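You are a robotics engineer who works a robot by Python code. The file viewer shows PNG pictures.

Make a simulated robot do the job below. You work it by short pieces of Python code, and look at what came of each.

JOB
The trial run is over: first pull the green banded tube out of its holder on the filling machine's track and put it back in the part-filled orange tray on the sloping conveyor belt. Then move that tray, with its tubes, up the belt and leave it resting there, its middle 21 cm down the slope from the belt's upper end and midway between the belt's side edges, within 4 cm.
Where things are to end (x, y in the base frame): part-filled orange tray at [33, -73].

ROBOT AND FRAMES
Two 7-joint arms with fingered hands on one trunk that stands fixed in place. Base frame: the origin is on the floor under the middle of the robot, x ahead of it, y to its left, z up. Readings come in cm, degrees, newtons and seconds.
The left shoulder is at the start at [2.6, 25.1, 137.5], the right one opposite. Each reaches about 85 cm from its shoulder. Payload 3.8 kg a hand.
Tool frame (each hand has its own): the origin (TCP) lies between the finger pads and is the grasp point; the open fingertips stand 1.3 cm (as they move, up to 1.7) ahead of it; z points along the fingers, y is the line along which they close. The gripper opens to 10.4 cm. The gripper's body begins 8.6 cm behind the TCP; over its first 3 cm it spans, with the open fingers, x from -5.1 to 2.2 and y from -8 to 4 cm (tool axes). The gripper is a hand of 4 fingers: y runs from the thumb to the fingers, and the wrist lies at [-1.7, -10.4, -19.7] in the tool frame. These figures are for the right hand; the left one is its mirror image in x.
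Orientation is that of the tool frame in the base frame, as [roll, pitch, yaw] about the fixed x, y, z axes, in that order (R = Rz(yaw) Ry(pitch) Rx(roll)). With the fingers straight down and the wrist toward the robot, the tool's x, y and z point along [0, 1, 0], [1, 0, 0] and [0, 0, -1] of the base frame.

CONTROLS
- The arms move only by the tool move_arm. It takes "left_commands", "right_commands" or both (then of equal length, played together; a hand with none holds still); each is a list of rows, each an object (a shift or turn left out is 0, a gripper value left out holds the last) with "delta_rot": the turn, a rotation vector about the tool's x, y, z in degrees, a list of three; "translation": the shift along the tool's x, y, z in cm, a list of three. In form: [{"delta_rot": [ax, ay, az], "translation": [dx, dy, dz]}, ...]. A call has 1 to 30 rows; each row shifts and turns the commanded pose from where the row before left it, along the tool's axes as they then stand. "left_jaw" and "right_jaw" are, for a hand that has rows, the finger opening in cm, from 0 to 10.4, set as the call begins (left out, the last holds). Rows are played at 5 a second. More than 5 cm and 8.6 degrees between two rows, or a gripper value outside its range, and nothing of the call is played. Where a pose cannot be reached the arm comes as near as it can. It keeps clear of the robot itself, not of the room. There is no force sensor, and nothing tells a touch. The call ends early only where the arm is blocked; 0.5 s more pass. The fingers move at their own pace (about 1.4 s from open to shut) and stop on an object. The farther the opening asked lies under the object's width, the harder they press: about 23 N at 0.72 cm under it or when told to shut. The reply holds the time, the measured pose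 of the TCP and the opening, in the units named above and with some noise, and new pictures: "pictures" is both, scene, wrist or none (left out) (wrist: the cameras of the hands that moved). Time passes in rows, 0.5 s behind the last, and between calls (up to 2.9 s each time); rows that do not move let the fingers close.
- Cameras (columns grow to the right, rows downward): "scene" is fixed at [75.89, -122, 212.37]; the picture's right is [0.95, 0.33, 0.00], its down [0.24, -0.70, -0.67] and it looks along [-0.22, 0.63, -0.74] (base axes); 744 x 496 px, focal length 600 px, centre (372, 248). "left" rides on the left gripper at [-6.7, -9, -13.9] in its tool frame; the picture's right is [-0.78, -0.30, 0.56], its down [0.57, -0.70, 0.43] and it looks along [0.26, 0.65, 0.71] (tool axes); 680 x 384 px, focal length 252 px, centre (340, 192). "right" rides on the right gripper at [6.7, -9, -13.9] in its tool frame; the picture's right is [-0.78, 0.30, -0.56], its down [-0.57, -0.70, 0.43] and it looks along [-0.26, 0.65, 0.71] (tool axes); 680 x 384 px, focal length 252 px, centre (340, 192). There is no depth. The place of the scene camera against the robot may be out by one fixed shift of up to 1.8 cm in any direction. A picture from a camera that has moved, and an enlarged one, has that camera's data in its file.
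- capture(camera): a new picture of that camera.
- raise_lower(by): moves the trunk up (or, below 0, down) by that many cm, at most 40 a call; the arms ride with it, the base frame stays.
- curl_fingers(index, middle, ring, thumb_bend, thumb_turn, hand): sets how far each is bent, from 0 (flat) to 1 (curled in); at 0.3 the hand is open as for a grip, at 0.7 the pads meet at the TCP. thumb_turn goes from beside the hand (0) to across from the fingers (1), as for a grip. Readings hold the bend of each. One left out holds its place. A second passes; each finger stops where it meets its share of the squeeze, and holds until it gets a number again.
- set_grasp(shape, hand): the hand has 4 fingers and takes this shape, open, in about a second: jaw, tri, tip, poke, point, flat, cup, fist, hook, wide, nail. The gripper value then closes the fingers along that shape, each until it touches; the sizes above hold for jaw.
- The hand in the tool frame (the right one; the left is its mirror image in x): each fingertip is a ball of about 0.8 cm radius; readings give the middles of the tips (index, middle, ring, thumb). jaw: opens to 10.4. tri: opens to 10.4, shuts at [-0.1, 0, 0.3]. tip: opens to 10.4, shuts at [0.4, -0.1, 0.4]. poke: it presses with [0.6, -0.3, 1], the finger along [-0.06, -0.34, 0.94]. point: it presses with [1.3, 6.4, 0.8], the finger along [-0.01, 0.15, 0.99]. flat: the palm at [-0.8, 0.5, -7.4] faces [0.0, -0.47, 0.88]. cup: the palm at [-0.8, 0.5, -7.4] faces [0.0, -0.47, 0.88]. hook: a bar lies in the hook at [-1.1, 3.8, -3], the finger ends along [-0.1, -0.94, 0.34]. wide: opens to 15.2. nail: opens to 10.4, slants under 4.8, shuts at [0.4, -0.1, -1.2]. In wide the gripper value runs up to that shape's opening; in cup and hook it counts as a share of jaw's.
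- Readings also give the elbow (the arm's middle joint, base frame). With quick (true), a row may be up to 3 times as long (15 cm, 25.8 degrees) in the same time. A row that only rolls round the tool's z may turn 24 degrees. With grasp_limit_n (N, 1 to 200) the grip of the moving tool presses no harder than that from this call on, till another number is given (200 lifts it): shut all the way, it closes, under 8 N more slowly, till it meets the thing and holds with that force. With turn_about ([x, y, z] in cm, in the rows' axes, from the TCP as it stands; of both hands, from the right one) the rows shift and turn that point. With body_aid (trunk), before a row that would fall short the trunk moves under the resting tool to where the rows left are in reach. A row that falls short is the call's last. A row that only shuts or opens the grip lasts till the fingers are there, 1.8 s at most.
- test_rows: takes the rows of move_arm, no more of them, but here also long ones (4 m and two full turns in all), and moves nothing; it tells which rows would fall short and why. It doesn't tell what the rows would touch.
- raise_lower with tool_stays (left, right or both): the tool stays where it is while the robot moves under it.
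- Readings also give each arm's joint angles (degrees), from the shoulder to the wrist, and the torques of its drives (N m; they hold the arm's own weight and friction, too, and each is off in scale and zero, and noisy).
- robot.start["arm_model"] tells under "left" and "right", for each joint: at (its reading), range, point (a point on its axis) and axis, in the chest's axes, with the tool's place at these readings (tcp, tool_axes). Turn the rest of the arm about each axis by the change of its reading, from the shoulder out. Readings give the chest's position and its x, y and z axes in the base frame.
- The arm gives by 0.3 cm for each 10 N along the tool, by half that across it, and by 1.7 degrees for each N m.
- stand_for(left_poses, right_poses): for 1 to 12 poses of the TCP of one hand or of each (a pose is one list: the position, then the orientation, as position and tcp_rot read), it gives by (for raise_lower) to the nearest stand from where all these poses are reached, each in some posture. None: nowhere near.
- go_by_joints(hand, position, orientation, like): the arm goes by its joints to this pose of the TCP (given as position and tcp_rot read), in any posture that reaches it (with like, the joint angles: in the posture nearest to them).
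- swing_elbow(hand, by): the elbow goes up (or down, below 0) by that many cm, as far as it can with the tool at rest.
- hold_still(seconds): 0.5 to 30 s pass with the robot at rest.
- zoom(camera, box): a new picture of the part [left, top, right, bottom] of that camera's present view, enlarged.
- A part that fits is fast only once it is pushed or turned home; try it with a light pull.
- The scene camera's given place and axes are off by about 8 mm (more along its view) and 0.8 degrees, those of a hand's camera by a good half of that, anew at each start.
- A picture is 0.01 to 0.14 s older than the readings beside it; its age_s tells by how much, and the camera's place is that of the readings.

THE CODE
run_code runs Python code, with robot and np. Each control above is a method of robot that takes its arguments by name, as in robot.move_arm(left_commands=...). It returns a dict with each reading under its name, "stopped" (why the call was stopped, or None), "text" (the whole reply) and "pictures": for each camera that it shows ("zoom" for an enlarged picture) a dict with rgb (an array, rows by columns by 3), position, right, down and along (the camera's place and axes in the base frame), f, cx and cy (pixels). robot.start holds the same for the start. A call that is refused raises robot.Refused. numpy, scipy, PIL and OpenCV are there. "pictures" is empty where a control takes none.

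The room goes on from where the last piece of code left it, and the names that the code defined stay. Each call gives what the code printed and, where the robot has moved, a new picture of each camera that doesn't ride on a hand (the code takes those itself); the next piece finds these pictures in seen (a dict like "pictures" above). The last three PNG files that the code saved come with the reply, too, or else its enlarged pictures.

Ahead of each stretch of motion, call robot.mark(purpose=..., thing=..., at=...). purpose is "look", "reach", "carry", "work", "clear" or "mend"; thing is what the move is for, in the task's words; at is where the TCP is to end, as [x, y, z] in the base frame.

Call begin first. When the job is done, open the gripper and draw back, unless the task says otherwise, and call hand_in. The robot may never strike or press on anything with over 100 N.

Request:
begin()

```text
The code runs in /workdir/runs/start0.
t: 0.0
left_position: [36.25, -5.23, 141.2]
left_tcp_rot: [-179.9, -0.1, 90.2]
left_grip_width: 10.37
left_shape: jaw
left_bend: [0.3, 0.3, 0.3, 0.3, 0.98]
left_fingertips: [[-1.18, 5.91, 0.36], [1.1, 5.98, 0.46], [3.48, 6.0, -0.02], [-0.01, -5.96, 0.06]]
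left_joint angles: [133.1, 7.7, -86.4, 102.8, 95.9, -93.1, 95.4]
left_joint torques: [10.4, 2.47, 4.88, -4.58, -0.68, -0.02, 0.1]
left_elbow: [26.31, 26.59, 159.26]
right_position: [32.58, -41.62, 138.78]
right_tcp_rot: [-179.9, 0.1, 90.0]
right_grip_width: 10.33
right_shape: jaw
right_bend: [0.3, 0.3, 0.3, 0.3, 0.98]
right_fingertips: [[1.22, 5.93, 0.26], [-1.12, 6.01, 0.4], [-3.45, 5.92, -0.04], [-0.02, -5.93, 0.02]]
right_joint angles: [86.9, 91.6, -39.0, 125.4, 96.6, -97.5, 34.6]
right_joint torques: [4.48, 0.86, 5.77, -2.75, -0.4, 0.76, 0.11]
right_elbow: [3.81, -57.1, 139.68]
trunk travel left (down, up): [-52.5, 23.1]
chest position: [0.91, -0.2, 137.48]
chest axes: [[0.9998, 0.0002, -0.019], [-0.0002, 1.0, 0.0016], [0.019, -0.0016, 0.9998]]
at 0 s; pictures: scene
```

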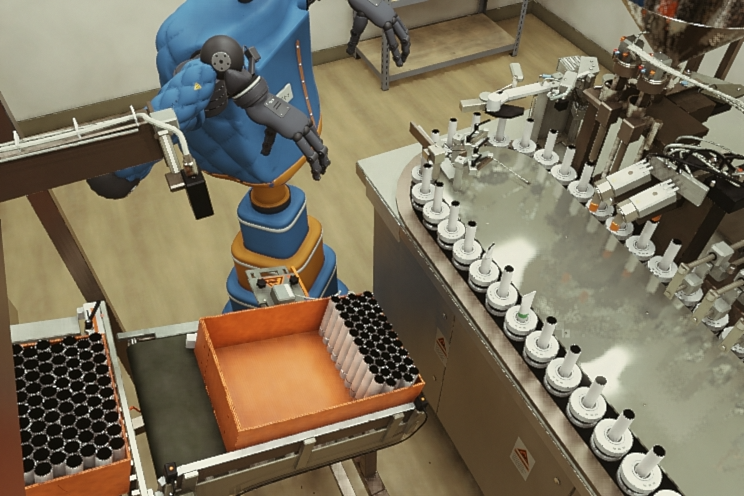

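```python
from PIL import Image
import json
def save(p,name):
    Image.fromarray(np.asarray(p['rgb']).astype(np.uint8)).save(name)
print(robot.start.keys())
print(json.dumps(robot.start['arm_model'],default=lambda o:np.asarray(o).tolist()))
r=robot.capture(camera='right'); R0=r['pictures']['right']; save(R0,'r0.png')
r=robot.capture(camera='left'); L0=r['pictures']['left']; save(L0,'l0.png')
r=robot.zoom(camera='scene',box=[440,250,600,380]); Z0=r['pictures']['zoom']; save(Z0,'z0.png')
for p in (R0,L0,Z0): print({k:(v if k!='rgb' else v.shape) for k,v in p.items()})
S0=robot.start['pictures']['scene']
print({k:(v if k!='rgb' else v.shape) for k,v in S0.items()})
```

```text
dict_keys(['stopped', 'text', 't', 'left_position', 'left_tcp_rot', 'left_grip_width', 'left_shape', 'left_bend', 'left_fingertips', 'left_joint angles', 'left_joint torques', 'left_elbow', 'right_position', 'right_tcp_rot', 'right_grip_width', 'right_shape', 'right_bend', 'right_fingertips', 'right_joint angles', 'right_joint torques', 'right_elbow', 'trunk travel left (down, up)', 'chest position', 'chest axes', 'pictures', 'arm_model'])
{"left": {"at": [133.11, 7.74, -86.35, 102.76, 95.87, -93.08, 95.37], "range": [[-66.0, 170.0], [-23.0, 147.0], [-147.0, 147.0], [2.0, 144.0], [-164.0, 164.0], [-115.0, 115.0], [-172.0, 172.0]], "point": [[1.73, 18.38, 0.05], [1.73, 25.28, 0.04], [8.72, 26.59, 6.6], [25.17, 26.74, 22.33], [26.28, 17.01, 24.25], [24.12, -3.11, 23.98], [27.52, -3.12, 19.65]], "axis": [[0.0, -1.0, 0.0016], [-0.6848, 0.0012, 0.7287], [-0.7221, -0.1358, -0.6784], [0.6897, -0.0642, -0.7212], [0.1065, 0.9942, 0.0133], [-0.783, 0.0921, -0.6151], [-0.6176, 0.0016, 0.7865]], "slides": [false, false, false, false, false, false, false], "tcp": [34.96, -4.83, 4.54], "tool_axes": [[-0.0002, 1.0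, -0.0022], [0.9998, 0.0003, 0.02], [0.02, -0.0022, -0.9998]]}, "right": {"at": [86.89, 91.57, -38.97, 125.44, 96.55, -97.53, 34.64], "range": [[-66.0, 170.0], [-23.0, 147.0], [-147.0, 147.0], [2.0, 144.0], [-164.0, 164.0], [-115.0, 115.0], [-172.0, 172.0]], "point": [[1.73, -17.95, 0.11], [1.73, -24.85, 0.12], [1.47, -34.52, 0.15], [2.83, -57.12, 2.42], [9.24, -54.17, 9.45], [20.59, -42.7, 21.68], [23.98, -42.72, 17.35]], "axis": [[0.0, -1.0, 0.0016], [-0.0524, -0.0016, -0.9986], [-0.0274, -0.9996, 0.003], [-0.7432, 0.0224, 0.6687], [0.5606, 0.5665, 0.6041], [0.4477, -0.821, 0.3544], [0.6172, -0.0031, -0.7868]], "slides": [false, false, false, false, false, false, false], "tcp": [31.41, -41.1, 2.22], "tool_axes": [[-0.0005, 1.0, -0.0043], [0.9998, 0.0006, 0.0194], [0.0194, -0.0043, -0.9998]]}}
{'position': array([ 23.77, -34.84, 152.71]), 'right': array([ 0.2974, -0.7753,  0.5573]), 'down': array([-0.7022, -0.5731, -0.4225]), 'along': array([ 0.6468, -0.2657, -0.7149]), 'f': 251.7, 'cx': 340.0, 'cy': 192.0, 'age_s': 0.049, 'rgb': (384, 680, 3)}
{'position': array([ 27.32, -12.12, 155.09]), 'right': array([-0.2972, -0.776 , -0.5562]), 'down': array([-0.7014,  0.5727, -0.4242]), 'along': array([ 0.6479,  0.2641, -0.7146]), 'f': 251.7, 'cx': 340.0, 'cy': 192.0, 'age_s': 0.05, 'rgb': (384, 680, 3)}
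{'position': array([  75.89, -122.  ,  212.37]), 'right': array([0.9455, 0.3256, 0.    ]), 'down': array([ 0.242 , -0.7027, -0.6691]), 'along': array([-0.2179,  0.6327, -0.7431]), 'f': 2290.5, 'cx': -192.7, 'cy': -7.6, 'age_s': 0.028, 'rgb': (496, 744, 3)}
{'position': array([  75.89, -122.  ,  212.37]), 'right': array([0.9455, 0.3256, 0.    ]), 'down': array([ 0.242 , -0.7027, -0.6691]), 'along': array([-0.2179,  0.6327, -0.7431]), 'f': 600.3, 'cx': 372.0, 'cy': 248.0, 'age_s': 0.028, 'rgb': (496, 744, 3)}
at 0 s; pictures: r0.png, l0.png, z0.png
```

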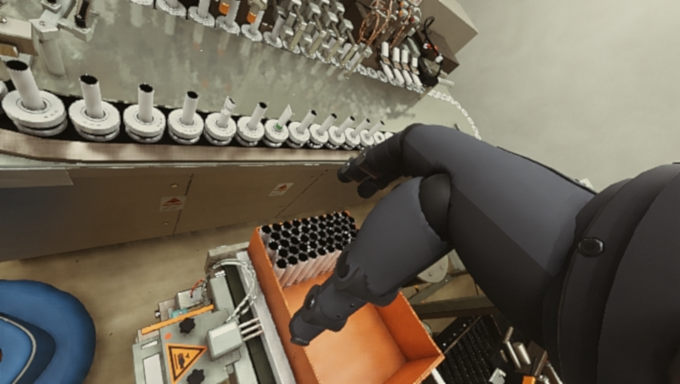

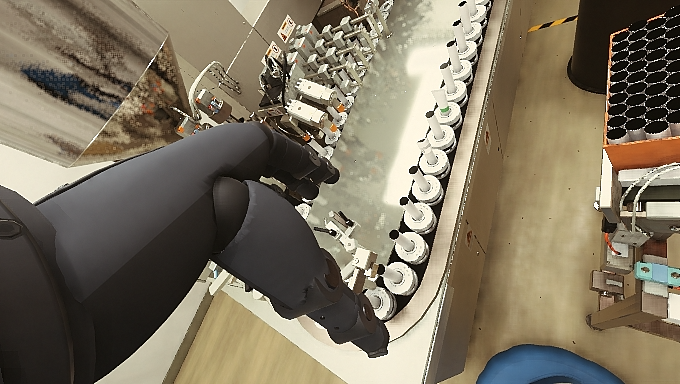

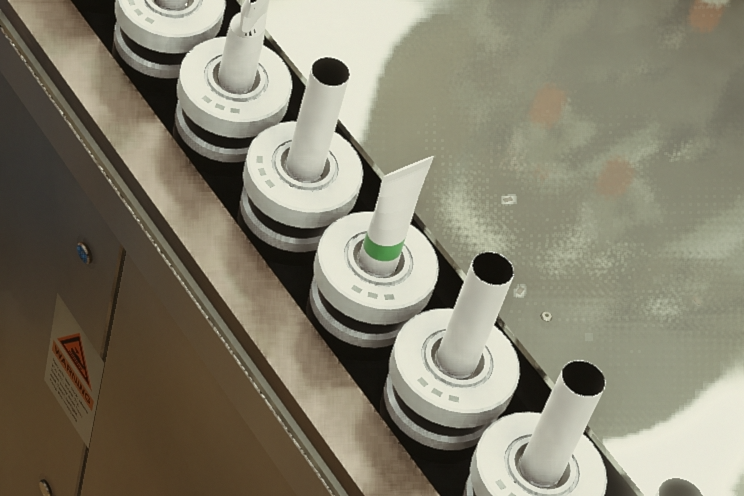

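```python
def zoom(cam,box,name):
    r=robot.zoom(camera=cam,box=box); p=r['pictures']['zoom']; save(p,name); return p
Z1=zoom('scene',[100,240,460,480],'z1.png')
Z2=zoom('scene',[300,275,450,425],'z2.png')
Z3=zoom('scene',[80,290,290,496],'z3.png')
for p in (Z1,Z2,Z3): print({k:(v if k!='rgb' else v.shape) for k,v in p.items()})
```

```text
{'position': array([  75.89, -122.  ,  212.37]), 'right': array([0.9455, 0.3256, 0.    ]), 'down': array([ 0.242 , -0.7027, -0.6691]), 'along': array([-0.2179,  0.6327, -0.7431]), 'f': 1240.7, 'cx': 562.1, 'cy': 16.5, 'age_s': 0.028, 'rgb': (496, 744, 3)}
{'position': array([  75.89, -122.  ,  212.37]), 'right': array([0.9455, 0.3256, 0.    ]), 'down': array([ 0.242 , -0.7027, -0.6691]), 'along': array([-0.2179,  0.6327, -0.7431]), 'f': 1985.1, 'cx': 362.1, 'cy': -89.3, 'age_s': 0.028, 'rgb': (496, 744, 3)}
{'position': array([  75.89, -122.  ,  212.37]), 'right': array([0.9455, 0.3256, 0.    ]), 'down': array([ 0.242 , -0.7027, -0.6691]), 'along': array([-0.2179,  0.6327, -0.7431]), 'f': 1445.5, 'cx': 822.3, 'cy': -101.1, 'age_s': 0.028, 'rgb': (496, 744, 3)}
at 0 s; pictures: z1.png, z2.png, z3.png
```

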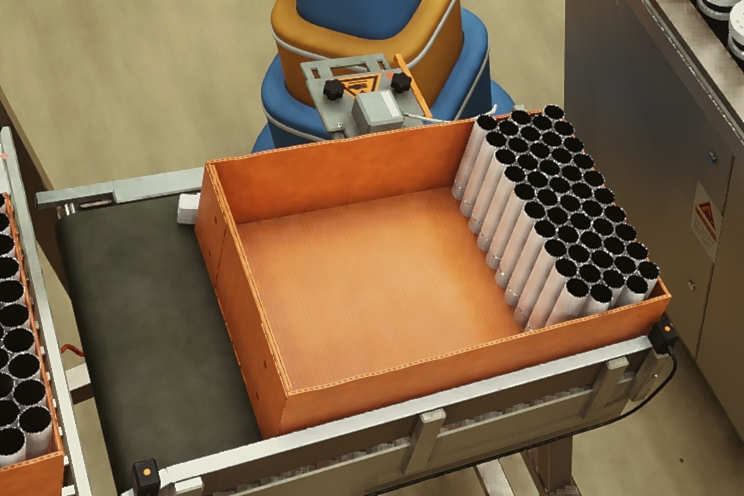

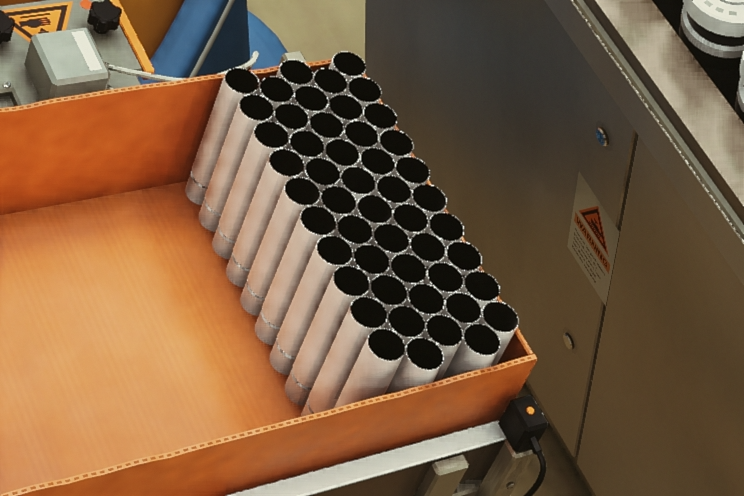

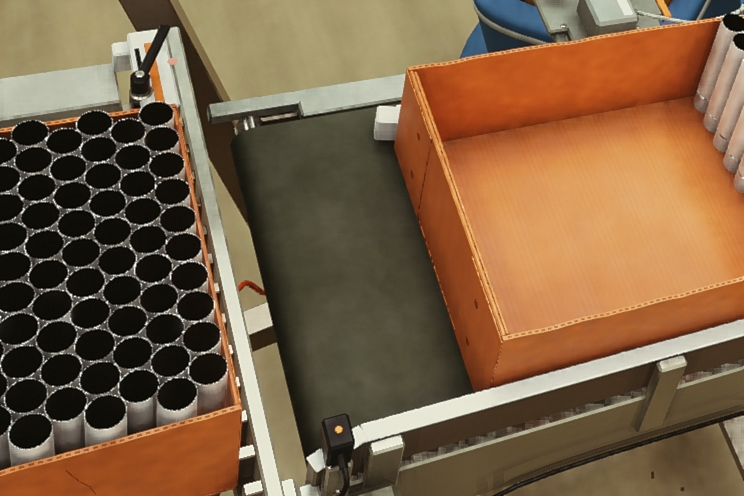

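```python
ZR1=zoom('right',[230,80,330,160],'zr1.png')
ZL1=zoom('left',[400,60,500,150],'zl1.png')
ZR2=zoom('right',[190,190,460,384],'zr2.png')
for p in (ZR1,ZL1,ZR2): print({k:(v if k!='rgb' else v.shape) for k,v in p.items()})
```

```text
{'position': array([ 23.77, -34.84, 152.71]), 'right': array([ 0.2974, -0.7753,  0.5573]), 'down': array([-0.7022, -0.5731, -0.4225]), 'along': array([ 0.6468, -0.2657, -0.7149]), 'f': 1208.2, 'cx': 628.0, 'cy': 537.6, 'age_s': 0.049, 'rgb': (384, 680, 3)}
{'position': array([ 27.32, -12.12, 155.09]), 'right': array([-0.2972, -0.776 , -0.5562]), 'down': array([-0.7014,  0.5727, -0.4242]), 'along': array([ 0.6479,  0.2641, -0.7146]), 'f': 1073.9, 'cx': -129.3, 'cy': 563.2, 'age_s': 0.05, 'rgb': (384, 680, 3)}
{'position': array([ 23.77, -34.84, 152.71]), 'right': array([ 0.2974, -0.7753,  0.5573]), 'down': array([-0.7022, -0.5731, -0.4225]), 'along': array([ 0.6468, -0.2657, -0.7149]), 'f': 498.2, 'cx': 369.7, 'cy': 4.0, 'age_s': 0.049, 'rgb': (384, 680, 3)}
at 0 s; pictures: zr1.png, zl1.png, zr2.png
```

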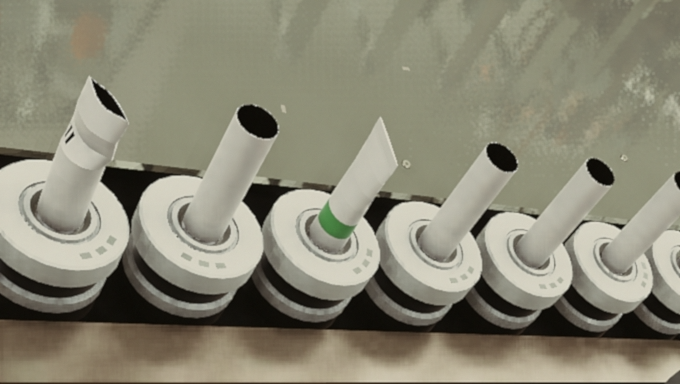

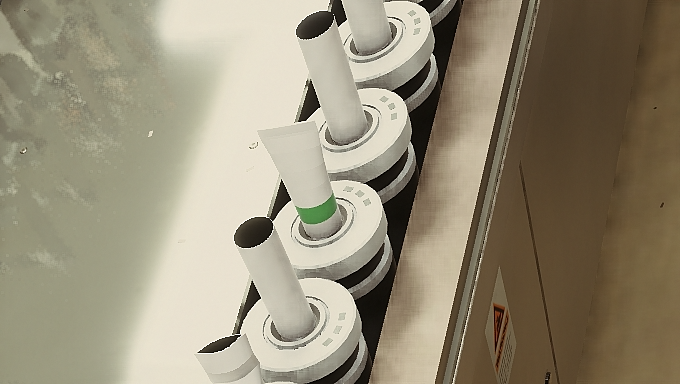

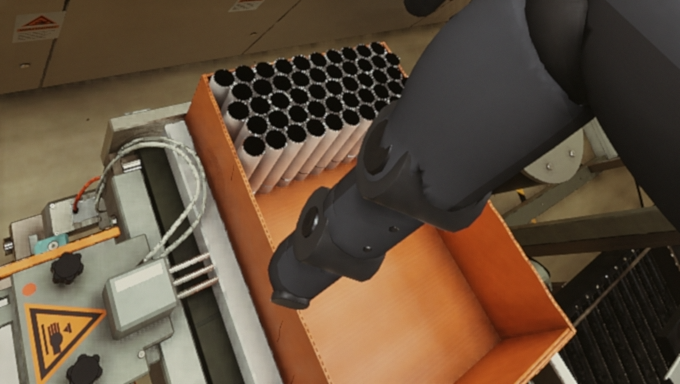

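```python
def ray(p,u,v):
    d=np.asarray(p['along'])+np.asarray(p['right'])*(u-p['cx'])/p['f']+np.asarray(p['down'])*(v-p['cy'])/p['f']
    return np.asarray(p['position'],float), d/np.linalg.norm(d)
def tri(*obs):
    A=np.zeros((3,3));b=np.zeros(3);rs=[]
    for p,u,v in obs:
        o,d=ray(p,u,v);M=np.eye(3)-np.outer(d,d);A+=M;b+=M@o;rs.append((o,M))
    x=np.linalg.solve(A,b)
    return x.round(2),[round(float(np.linalg.norm(M@(x-o))),2) for o,M in rs]
def proj(p,X):
    d=np.asarray(X,float)-p['position']; z=d@p['along']
    return np.array([p['cx']+p['f']*(d@p['right'])/z, p['cy']+p['f']*(d@p['down'])/z])
def onplane(p,u,v,n,x0):
    o,d=ray(p,u,v); n=np.asarray(n,float); return o+d*((np.asarray(x0)-o)@n)/(d@n)
print('crimp far',tri((Z0,433,156),(ZR1,380,117),(ZL1,258,131)))
print('crimp near',tri((Z0,384,177),(ZR1,398,164),(ZL1,316,121)))
print('green band',tri((Z0,383,245),(ZR1,336,220),(ZL1,316,207)))
print('next +y top',tri((Z0,330,71),(ZR1,258,121),(ZL1,253,232)))
print('next -y top',tri((Z0,493,268),(ZR1,502,157),(ZL1,315,25)))
print('holder centre',tri((Z0,378,260),(ZR1,327,235),(ZL1,322,222)))
ZL2=zoom('left',[560,0,680,230],'zl2.png')
print('tray corner far-low',tri((Z2,366,58),(ZR2,203,75)))
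print('tray corner near-up',tri((Z1,288,394),(ZR2,574,330)))
print('tube0',tri((Z2,348,63),(ZR2,223,77)))
print('tube row5 first',tri((Z2,241,80),(ZR2,254,146)))
print('tube last low',tri((Z2,500,316),(ZR2,378,48)))
ZL3=zoom('left',[520,100,680,340],'zl3.png')
```

```text
crimp far (array([ 83.97, -28.8 , 103.33]), [0.49, 0.7, 0.51])
crimp near (array([ 81.45, -31.36, 103.37]), [0.52, 0.74, 0.48])
green band (array([ 82.78, -30.03,  95.43]), [0.65, 0.81, 0.61])
next +y top (array([ 76.9 , -24.24, 103.46]), [0.52, 0.67, 0.46])
next -y top (array([ 88.55, -35.9 , 103.34]), [0.52, 0.73, 0.58])
holder centre (array([ 82.78, -30.05,  93.84]), [0.66, 0.8, 0.6])
tray corner far-low (array([ 48.  , -39.73, 100.33]), [0.16, 0.16])
tray corner near-up (array([ 39.39, -85.31, 112.88]), [0.64, 0.64])
tube0 (array([ 47.72, -41.68, 102.33]), [0.57, 0.57])
tube row5 first (array([ 42.04, -47.44, 104.96]), [0.49, 0.49])
tube last low (array([ 63.37, -57.49, 102.21]), [0.52, 0.52])
at 0 s; pictures: zl2.png, zl3.png
```

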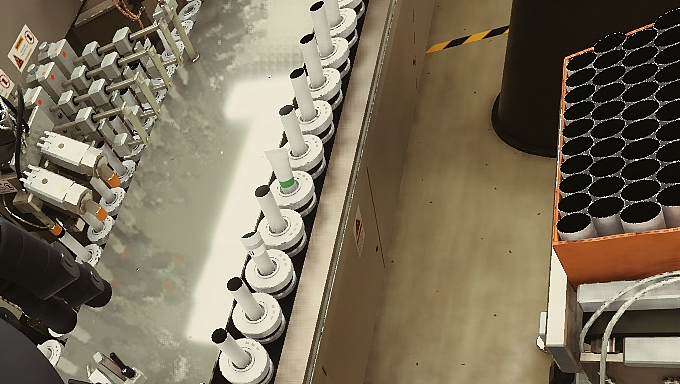

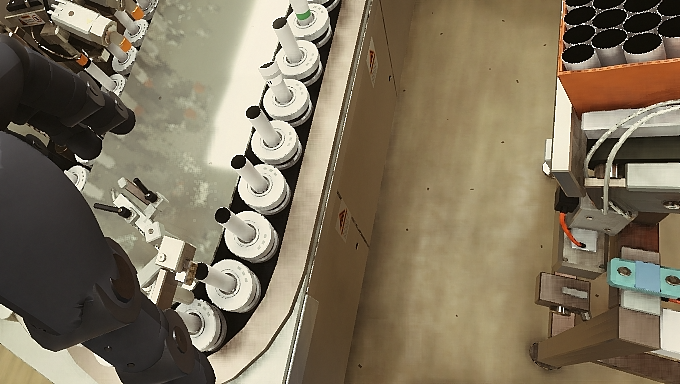

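```python
Z4=zoom('scene',[0,60,300,260],'z4.png')
Z5=zoom('scene',[0,180,240,420],'z5.png')
Z6=zoom('scene',[150,396,450,496],'z6.png')
```

```text
at 0 s; pictures: z4.png, z5.png, z6.png
```

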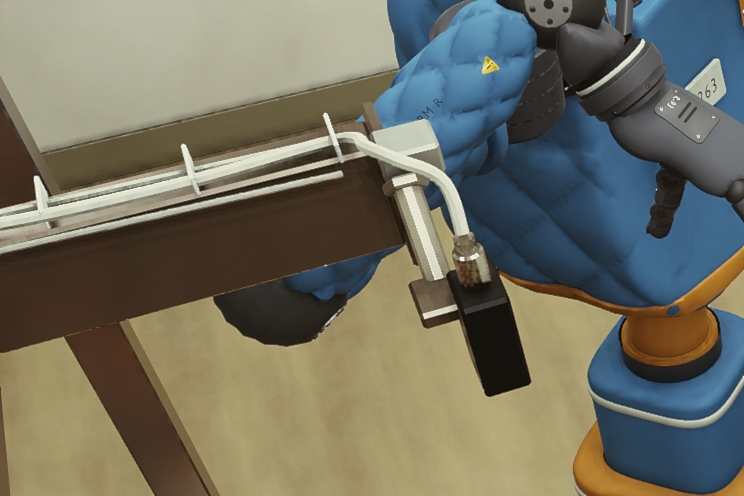

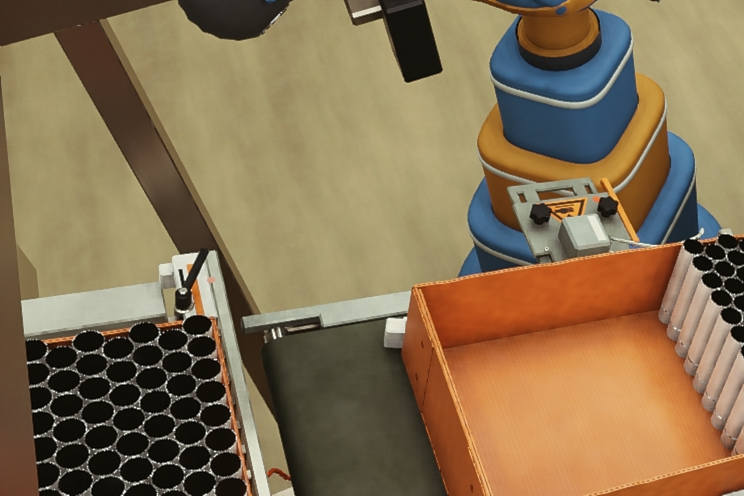

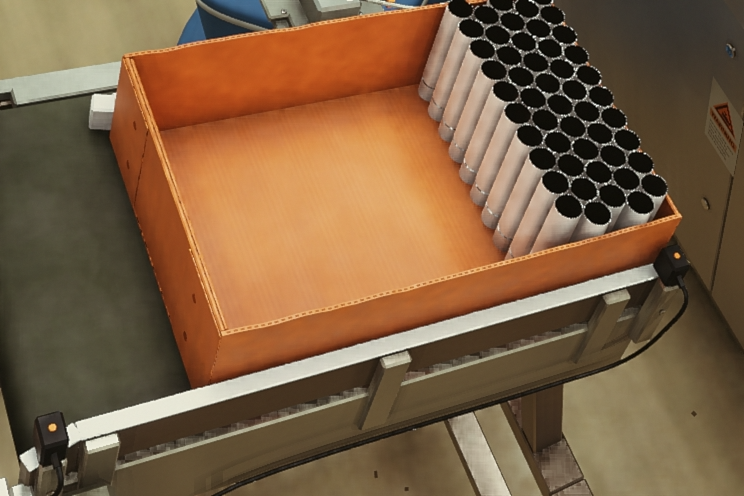

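```python
Z7=zoom('scene',[240,100,364,190],'z7.png')
Z8=zoom('scene',[320,0,444,83],'z8.png')
ZR3=zoom('right',[400,250,680,384],'zr3.png')
from scipy.spatial.transform import Rotation as Rot
def Rm(rpy): return Rot.from_euler('xyz',rpy,degrees=True).as_matrix()
st=robot.start
for h,Z in (('right',Z7),('left',Z8)):
    R=Rm(st[h+'_tcp_rot']);P=np.array(st[h+'_position'])
    for t in st[h+'_fingertips']:
        X=P+R@np.array(t); print(h,X.round(2),proj(Z,X).round(1))
```

```text
right [ 38.51 -40.4  138.51] [504.6 326.1]
right [ 38.59 -42.74 138.37] [481.4 371.3]
right [ 38.5  -45.07 138.82] [452.  403.3]
right [ 26.65 -41.64 138.77] [177.5 271. ]
left [ 42.16  -6.39 140.83] [466.7 367.2]
left [ 42.23  -4.11 140.73] [486.2 339.2]
left [ 42.24  -1.73 141.22] [505.4 296.3]
left [ 30.29  -5.26 141.15] [178.3 290.3]
at 0 s; pictures: z7.png, z8.png, zr3.png
```

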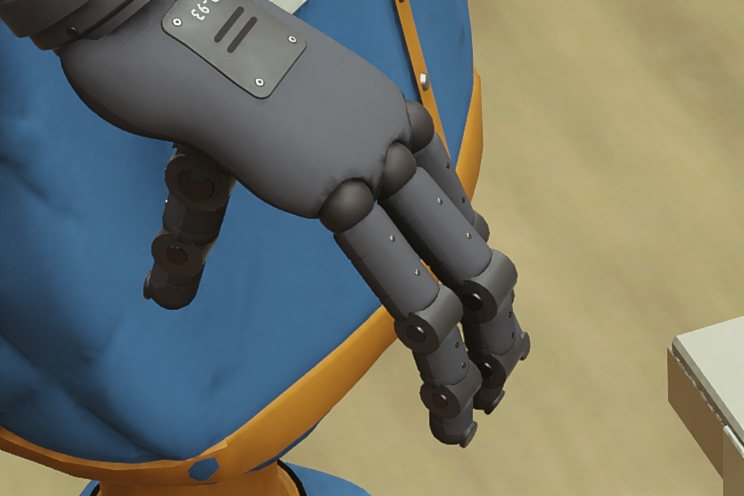

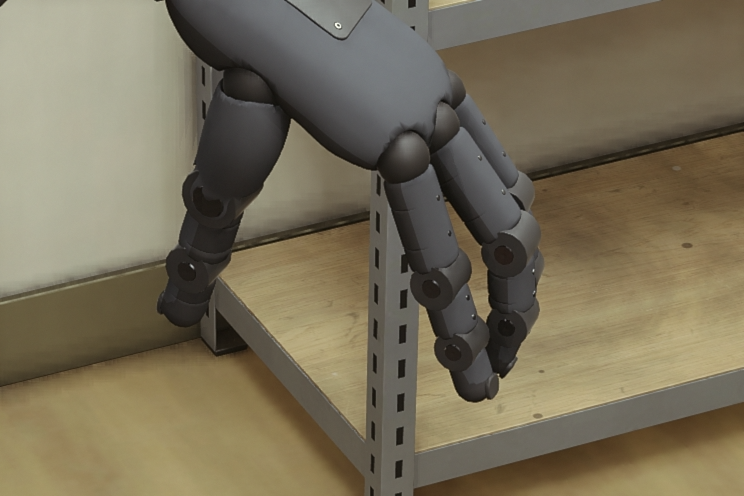

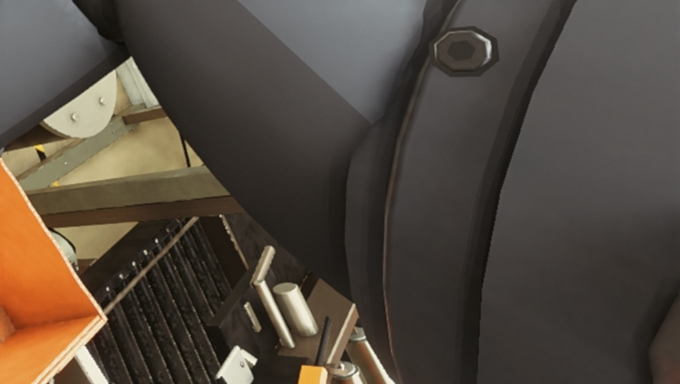

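```python
from scipy.optimize import least_squares
AM=robot.start['arm_model']['right']
q0=np.array(AM['at']); QR=np.array(AM['range']); PT=np.array(AM['point']); AX=np.array(AM['axis'])
AX=AX/np.linalg.norm(AX,axis=1)[:,None]
T0=np.array(AM['tcp']); TA=np.array(AM['tool_axes']).T
CH_P=np.array(st['chest position']); CH_R=np.array(st['chest axes']).T
def fk(q,dz=0,chp=None,chr_=None):
    chp=CH_P+[0,0,dz] if chp is None else chp; chr_=CH_R if chr_ is None else chr_
    R=np.eye(3);t=np.zeros(3);pts=[]
    for i in range(7):
        pts.append(R@PT[i]+t)
        Ri=Rot.from_rotvec(AX[i]*np.radians(q[i]-q0[i])).as_matrix()
        t=t+R@(PT[i]-Ri@PT[i]);R=R@Ri
    return chp+chr_@(R@T0+t), chr_@R@TA, [chp+chr_@p for p in pts]
P,R,pts=fk(q0);print(P,R.round(3),np.round(pts,1))
def rpy(R): return Rot.from_matrix(R).as_euler('xyz',degrees=True)
def side(yaw,pitch,tilt=0):
    # tool z heading yaw, pitched down; closing line level
    a=np.radians(yaw);p=np.radians(pitch)
    z=np.array([np.cos(a)*np.cos(p),np.sin(a)*np.cos(p),-np.sin(p)]);y=np.array([np.sin(a),-np.cos(a),0]);x=np.cross(y,z)
    return np.c_[x,y,z]
for yaw in (25,35,45):
  for pitch in (0,15,25,35,45,60,90):
    R=side(yaw,pitch)
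    res=robot.stand_for(right_poses=[[82.7,-30.05,100]+list(rpy(R)),[82.7,-30.05,108]+list(rpy(R))])
    print(yaw,pitch,res['text'] if isinstance(res,dict) else res)
```

```text
[ 32.364118 -41.29727  139.037006] [[-0.001  1.     0.   ]
 [ 1.     0.001 -0.003]
 [-0.003  0.    -1.   ]] [[  2.6 -18.1 137.5]
 [  2.6 -25.  137.5]
 [  2.4 -34.7 137.5]
 [  3.8 -57.3 139.8]
 [ 10.3 -54.4 146.7]
 [ 21.9 -42.9 158.7]
 [ 25.2 -42.9 154.3]]
solution.py:74: UserWarning: Gimbal lock detected. Setting third angle to zero since it is not possible to uniquely determine all angles.
25 0 by: -40.0
25 15 by: -40.0
25 25 by: -40.0
25 35 by: -40.0
25 45 by: -40.0
25 60 by: None
25 90 by: None
35 0 by: -40.0
35 15 by: -40.0
35 25 by: -40.0
35 35 by: -40.0
35 45 by: -40.0
35 60 by: None
35 90 by: None
45 0 by: -40.0
45 15 by: -40.0
45 25 by: -40.0
45 35 by: -40.0
45 45 by: -40.0
45 60 by: None
45 90 by: None
at 0 s; pictures: scene
```

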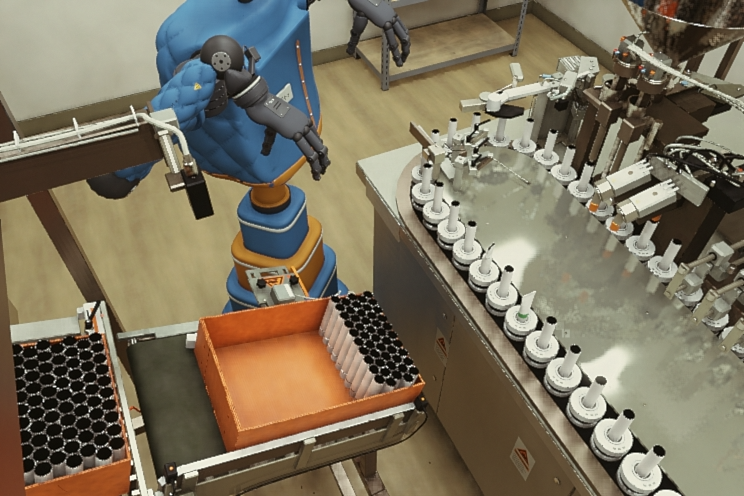

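```python
import warnings; warnings.filterwarnings('ignore')
WV=np.array([-1.7,-10.4,-19.7])
def sf(poses):
    res=robot.stand_for(right_poses=[list(map(float,p)) for p in poses]); return res.get('by')
R=side(28,10)
for z in (137,125,115,105,95,85):
    row=[]
    for x in (50,55,58,60,62,64,66,68,70,74,78,82):
        W=np.array([x,-25,z]);P=W-R@WV
        row.append(sf([list(P)+list(rpy(R))]))
    print(z,row)
```

```text
137 [0.0, 0.0, 0.0, 0.0, -10.0, None, None, None, None, None, None, None]
125 [0.0, -20.0, -30.0, -30.0, -30.0, -30.0, None, None, None, None, None, None]
115 [-10.0, -20.0, -30.0, -40.0, -40.0, -40.0, -40.0, -40.0, -50.0, None, None, None]
105 [-20.0, -30.0, -30.0, -40.0, -40.0, -50.0, -50.0, -50.0, -50.0, -50.0, None, None]
95 [-20.0, -30.0, -30.0, -40.0, -40.0, -50.0, -50.0, -50.0, -50.0, -50.0, None, None]
85 [-30.0, -40.0, -40.0, -40.0, -40.0, -50.0, -50.0, -50.0, -50.0, -50.0, None, None]
at 0 s; pictures: scene
```

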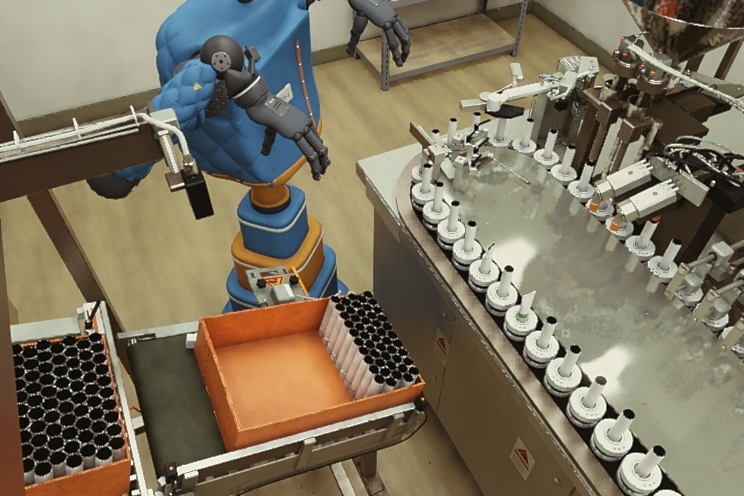

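```python
import time
t0=time.time()
def wpose(W,el):
    # wrist->TCP vector in the x-z plane with elevation el
    R=Rot.from_euler('y',-el,degrees=True).as_matrix()@side(28,0)
    return list(np.array(W)-R@WV)+list(rpy(R))
env=[]
for z in (165,155,145,138,132,126,120,114,108,102,96,88,78,66,55):
    lo,hi=45,80;b=None
    el=np.clip((z-105)*0.6,-35,30)
    for i in range(6):
        m=(lo+hi)/2; r_=sf([wpose([m,-25,z],el)])
        if r_ is None: hi=m
        else: lo=m;b=r_
    env.append((z,lo,b));print(z,round(lo,1),b)
print(time.time()-t0)
```

```text
165 60.3 20.0
155 60.9 20.0
145 60.9 0.0
138 62.0 -10.0
132 63.0 -20.0
126 65.2 -30.0
120 68.0 -40.0
114 70.7 -50.0
108 73.4 -50.0
102 75.1 -50.0
96 76.7 -50.0
88 77.3 -50.0
78 76.7 -50.0
66 73.4 -50.0
55 68.0 -50.0
6.726839542388916
at 0 s; pictures: scene
```

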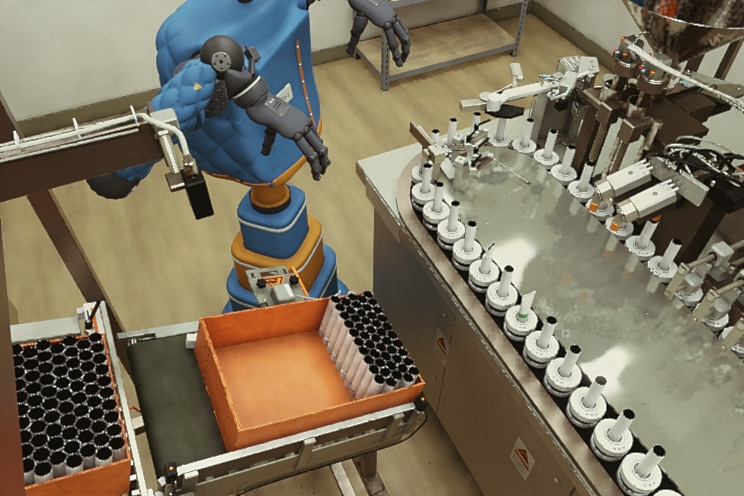

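```python
import cv2
from scipy import ndimage as ndi
def blobs(p,thr=28,amin=40,amax=4000,er=1):
    g=np.asarray(p['rgb']).astype(float).mean(2)
    m=ndi.gaussian_filter(g,0.8)<thr
    if er: m=ndi.binary_opening(m,iterations=er)
    lab,n=ndi.label(m);out=[]
    for i,s in enumerate(ndi.find_objects(lab)):
        mm=lab[s]==i+1;a=mm.sum()
        if a<amin or a>amax: continue
        ys,xs=np.nonzero(mm);C=np.cov(xs,ys);ev=np.linalg.eigvalsh(C)
        fill=a/(4*np.pi*np.sqrt(max(ev[0]*ev[1],1e-6)))
        if fill>0.93 and ev[1]/ev[0]<14: out.append((xs.mean()+s[1].start+0.5,ys.mean()+s[0].start+0.5,a))
    return np.array(out)
def show(p,name,pts=(),lines=(),scale=2,labels=True):
    im=cv2.resize(np.asarray(p['rgb']).astype(np.uint8),None,fx=scale,fy=scale,interpolation=cv2.INTER_CUBIC)
    for i,q in enumerate(pts):
        c=(int(round(q[0]*scale-0.5)),int(round(q[1]*scale-0.5)));cv2.circle(im,c,2,(255,0,0),-1)
        if labels: cv2.putText(im,str(i),(c[0]+3,c[1]-3),cv2.FONT_HERSHEY_SIMPLEX,0.45,(0,255,255),1)
    for a,b in lines:
        cv2.line(im,tuple(int(round(v*scale)) for v in a),tuple(int(round(v*scale)) for v in b),(0,255,0),1,cv2.LINE_AA)
    Image.fromarray(im).save(name)
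ZRt=robot.zoom(camera='right',box=[245,200,375,295])['pictures']['zoom']
ZLt=robot.zoom(camera='left',box=[560,0,680,160])['pictures']['zoom']
bS=blobs(Z2,30,150);bR=blobs(ZRt,35,100);bL=blobs(ZLt,30,60)
print(len(bS),len(bR),len(bL))
show(Z2,'a.png',bS);show(ZRt,'b.png',bR);show(ZLt,'c.png',bL)
```

```text
50 47 42
at 0 s; pictures: a.png, b.png, c.png
```

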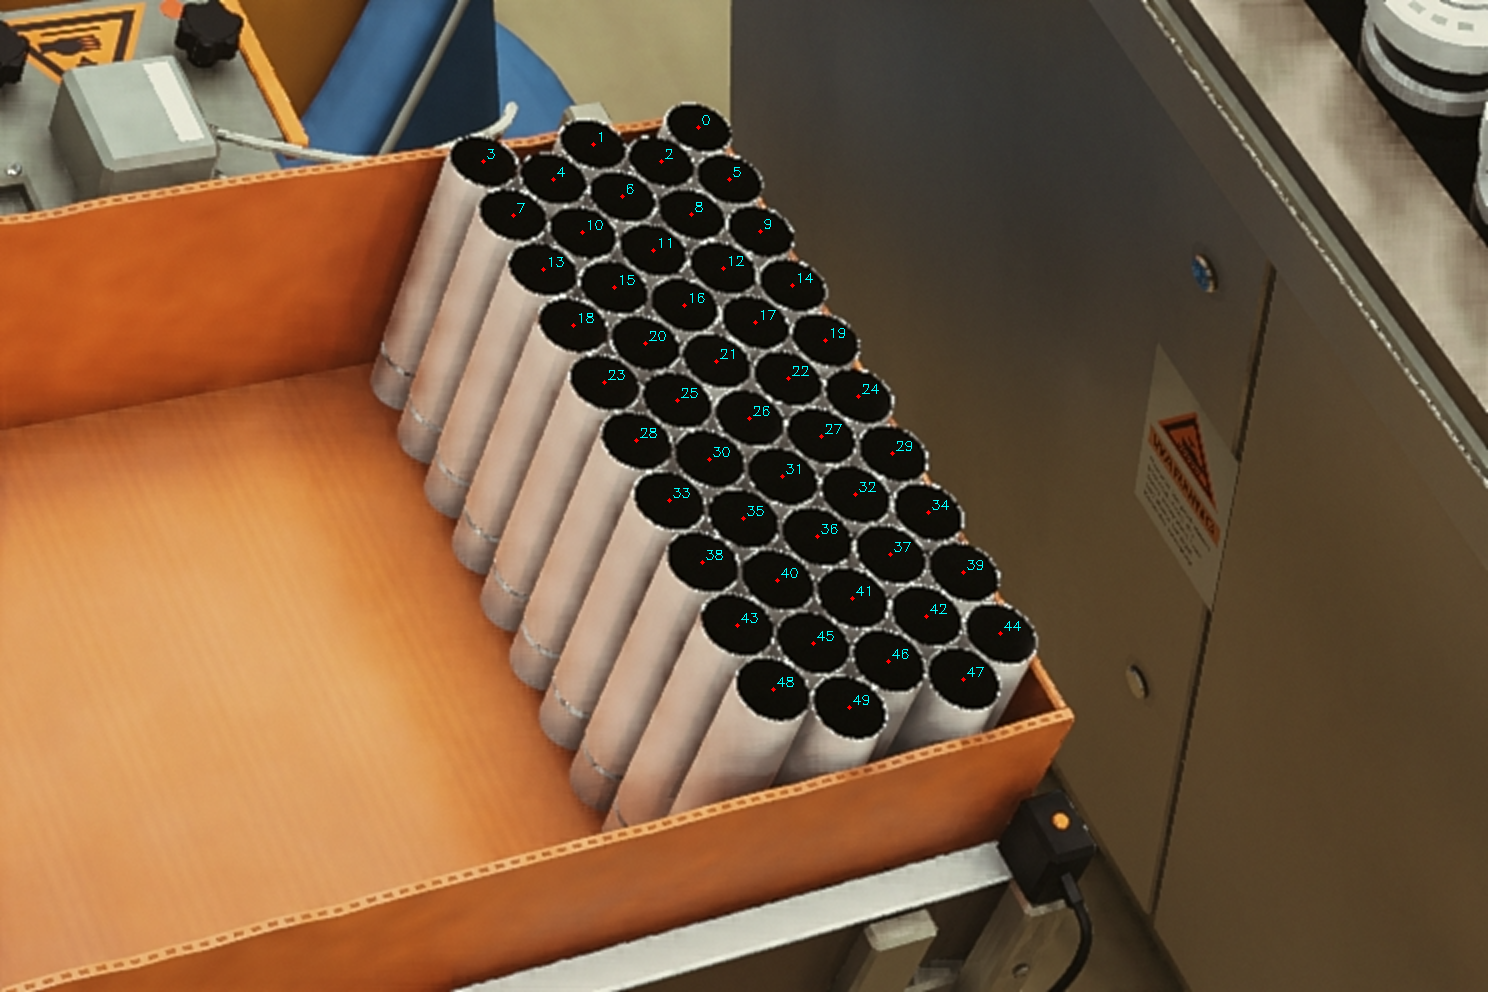

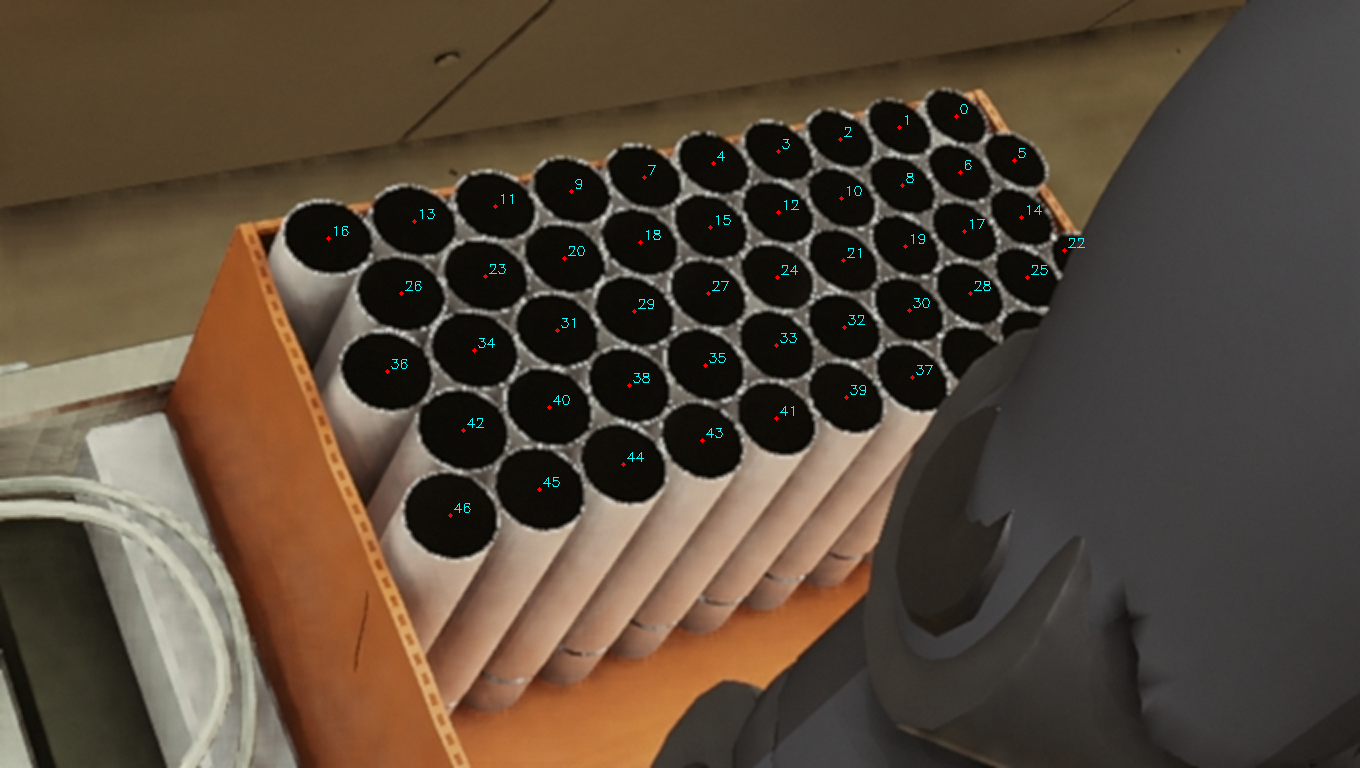

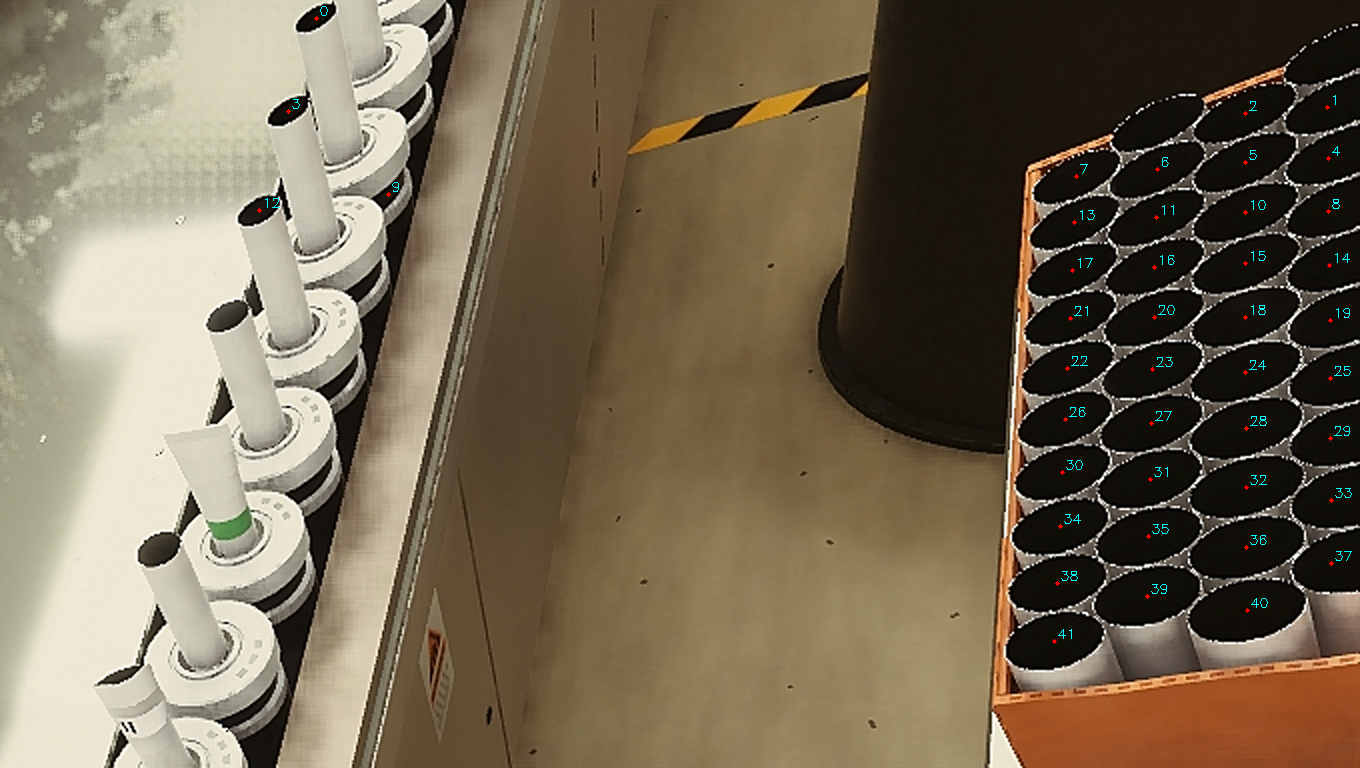

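```python
rowsS=[[0,5,9,14,19,24,29,34,39,44],[2,8,12,17,22,27,32,37,42,47],[1,6,11,16,21,26,31,36,41,46],[4,10,15,20,25,30,35,40,45,49],[3,7,13,18,23,28,33,38,43,48]]
rowsR=[[16,13,11,9,7,4,3,2,1,0],[26,23,20,18,15,12,10,8,6,5],[36,34,31,29,27,24,21,19,17,14],[42,40,38,35,33,32,30,28,None,None],[46,45,44,43,41,39,37,None,None,None]]
rowsL=[[41,38,34,30,26,22,21,17,13,7],[39,35,31,27,23,20,16,11,6,None],[40,36,32,28,24,18,15,10,5,2],[None]*10,[None]*10]
OBS=[]  # (camname, pic, key, u, v, sigma_px_at_full_f)
for i in range(5):
    for j in range(10):
        for c,p,b,rw in (('S',Z2,bS,rowsS),('R',ZRt,bR,rowsR),('L',ZLt,bL,rowsL)):
            if rw[i][j] is not None: OBS.append((c,p,('t',i,j),b[rw[i][j]][0],b[rw[i][j]][1],1.0))
G=np.array([82.73,-30.07,103.4]); wdir=np.array([1,-1,0])/2**.5; udir=np.array([-1,-1,0])/2**.5
for k in (-5,-4,-3,-1,1,2,3,4):
    X=G+wdir*8.24*k
    for c,cam,base,hw in (('S','scene',S0,40),('R','right',R0,32),('L','left',L0,32)):
        u,v=proj(base,X);H,W=base['rgb'].shape[:2]
        if not(5<u<W-5 and 8<v<H-5): continue
        box=[int(max(0,u-hw*1.5)),int(max(0,v-hw)),int(min(W,u+hw*1.5)),int(min(H,v+hw))]
        p=robot.zoom(camera=cam,box=box)['pictures']['zoom']
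        b=blobs(p,85,150,20000,2)
        if len(b)==0: print(k,c,'none');continue
        d=np.linalg.norm(b[:,:2]-proj(p,X),axis=1);m=d.argmin()
        dd=d[m]/p['f']*np.linalg.norm(X-p['position'])
        print(k,c,round(dd,2),int(b[m,2]))
        if dd<1.6: OBS.append((c,p,('k',k),b[m,0],b[m,1],1.0))
for key,o in {'cf':((433,156),(380,117),(258,131)),'cn':((384,177),(398,164),(316,121))}.items():
    for c,p,uv in zip('SRL',(Z0,ZR1,ZL1),o): OBS.append((c,p,key,uv[0],uv[1],1.5))
```

```text
-5 S 5.78 1422
-5 R 1.37 5001
-5 L 0.26 2785
-4 S 0.39 1580
-4 R 1.13 3511
-4 L 0.33 2456
-3 S 0.43 1747
-3 R 0.97 2596
-3 L 0.4 2187
-1 S 0.54 2119
-1 R 0.81 1493
-1 L 0.55 1713
1 S 0.64 2684
1 R 0.79 961
1 L 0.7 1373
2 S 0.7 3024
2 R 0.82 773
2 L 8.48 1174
3 S 0.88 2874
3 R 0.86 633
3 L 0.88 1484
4 S 0.85 3865
4 R 0.93 499
at 0 s; pictures: 227_zoom.png, 228_zoom.png, 229_zoom.png
```

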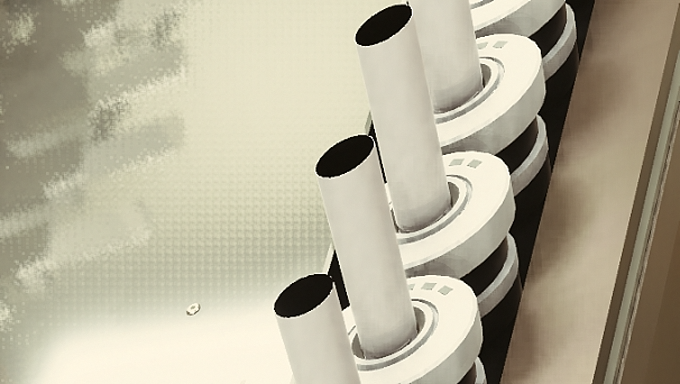

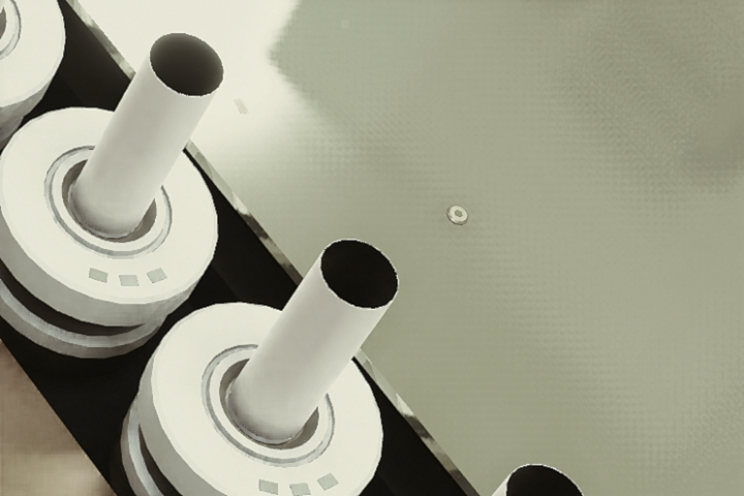

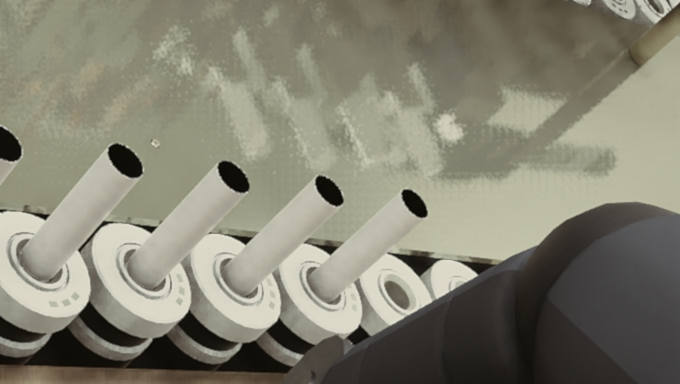

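```python
FIX=[]  # known points: (cam,pic,X,u,v,sigma)
def tips(st,h): 
    R=Rm(st[h+'_tcp_rot']);P=np.array(st[h+'_position']); return [P+R@np.array(t) for t in st[h+'_fingertips']]
tr=tips(st,'right');tl=tips(st,'left')
FIX+=[('S',Z7,tr[2],452,424,6),('S',Z7,tr[3],173,287,6),('S',Z8,tl[0],475,381,6),('S',Z8,tl[3],183,305,6)]
def corr(p,c6):
    # camera-frame correction: shift (cm) and turn (deg)
    B=np.c_[p['right'],p['down'],p['along']]; U,_,Vt=np.linalg.svd(B);B=U@Vt
    B2=B@Rot.from_rotvec(np.radians(c6[3:])).as_matrix()
    q=dict(p);q['position']=np.asarray(p['position'])+B@c6[:3];q['right'],q['down'],q['along']=B2.T
    return q
PRI={'S':np.array([.9,.9,1.2,.5,.5,.5]),'R':np.array([.27,.27,.4,.27,.27,.27]),'L':np.array([.27,.27,.4,.27,.27,.27])}
def BA(OBS,FIX,level=True):
    keys=[];
    for o in OBS:
        if o[2] not in keys and sum(1 for x in OBS if x[2]==o[2])>=2: keys.append(o[2])
    ob=[o for o in OBS if o[2] in keys]
    X0=np.array([tri(*[(o[1],o[3],o[4]) for o in ob if o[2]==k])[0] for k in keys])
    idx=[keys.index(o[2]) for o in ob]; cams='SRL'
    lev=[i for i,k in enumerate(keys) if isinstance(k,tuple) and k[0]=='k']
    def res(x):
        C={c:x[6*i:6*i+6] for i,c in enumerate(cams)};X=x[18:].reshape(-1,3);cache={};r=[]
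        def cp(c,p):
            if id(p) not in cache: cache[id(p)]=corr(p,C[c])
            return cache[id(p)]
        for o,i in zip(ob,idx): r+=list((proj(cp(o[0],o[1]),X[i])-o[3:5])/o[5])
        for c,p,Xk,u,v,s in FIX: r+=list((proj(cp(c,p),Xk)-[u,v])/s)
        for c in cams: r+=list(C[c]/PRI[c])
        if level: r+=list((X[lev,2]-X[lev,2].mean())/0.05)
        return np.array(r)
    s=least_squares(res,np.r_[np.zeros(18),X0.ravel()],loss='soft_l1')
    C={c:s.x[6*i:6*i+6] for i,c in enumerate(cams)}
    cov=np.linalg.inv(s.jac.T@s.jac)
    return C,dict(zip(keys,s.x[18:].reshape(-1,3))),s,dict(zip(keys,np.sqrt(np.diag(cov))[18:].reshape(-1,3)))
C,PX,s,SD=BA(OBS,FIX)
print({c:v.round(2) for c,v in C.items()},np.sqrt(np.mean(s.fun**2)))
for k,v in PX.items():
    if not(isinstance(k,tuple) and k[0]=='t'): print(k,v.round(2),SD[k].round(2))
def fit_tray(PX):
    A=[];B=[]
    for k,v in PX.items():
        if isinstance(k,tuple) and k[0]=='t': A.append([1,k[1],k[2]+0.5*(k[1]%2)]);B.append(v)
    M=np.linalg.lstsq(np.array(A),np.array(B),rcond=None)[0]
    return M
M=fit_tray(PX);print(M.round(3),np.linalg.norm(M[1:],axis=1))
Ud=M[1]/np.linalg.norm(M[1]);Wd=M[2]/np.linalg.norm(M[2]);Nd=np.cross(Ud,Wd);print(Ud,Wd,Nd,np.degrees(np.arcsin(Ud[2])),Ud@Wd)
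```

```text
{'S': array([-0.05, -0.9 ,  1.13, -0.01,  0.05, -0.36]), 'R': array([ 0.22,  0.43, -0.42,  0.2 ,  0.54, -0.15]), 'L': array([-0.07,  0.07,  0.31,  0.05,  0.1 ,  0.1 ])} 0.24663762768144812
('k', -5) [ 53.43  -1.19 104.27] [0.19 0.33 0.42]
('k', -4) [ 59.16  -6.97 104.27] [0.21 0.3  0.41]
('k', -3) [ 64.91 -12.76 104.28] [0.24 0.29 0.41]
('k', -1) [ 76.4  -24.31 104.27] [0.3  0.28 0.41]
('k', 1) [ 87.89 -35.85 104.27] [0.37 0.3  0.41]
('k', 2) [ 93.64 -41.62 104.27] [0.42 0.32 0.41]
('k', 3) [ 99.41 -47.44 104.24] [0.46 0.34 0.42]
('k', 4) [105.14 -53.17 104.27] [0.5  0.37 0.42]
cf [ 83.36 -28.82 104.27] [0.35 0.29 0.42]
cn [ 80.88 -31.34 104.3 ] [0.34 0.29 0.41]
[[ 4.75650e+01 -4.20560e+01  1.03739e+02]
 [-1.40300e+00 -1.39100e+00  6.40000e-01]
 [ 1.71300e+00 -1.72000e+00 -3.00000e-03]] [2.07713337 2.42786594]
[-0.67547214 -0.66984859  0.30828599] [ 0.70557243 -0.70863696 -0.0010971 ] [0.21919774 0.21677703 0.95129122] 17.955966782610336 -0.002253276045060823
at 0 s; pictures: none, as the robot has not moved
```

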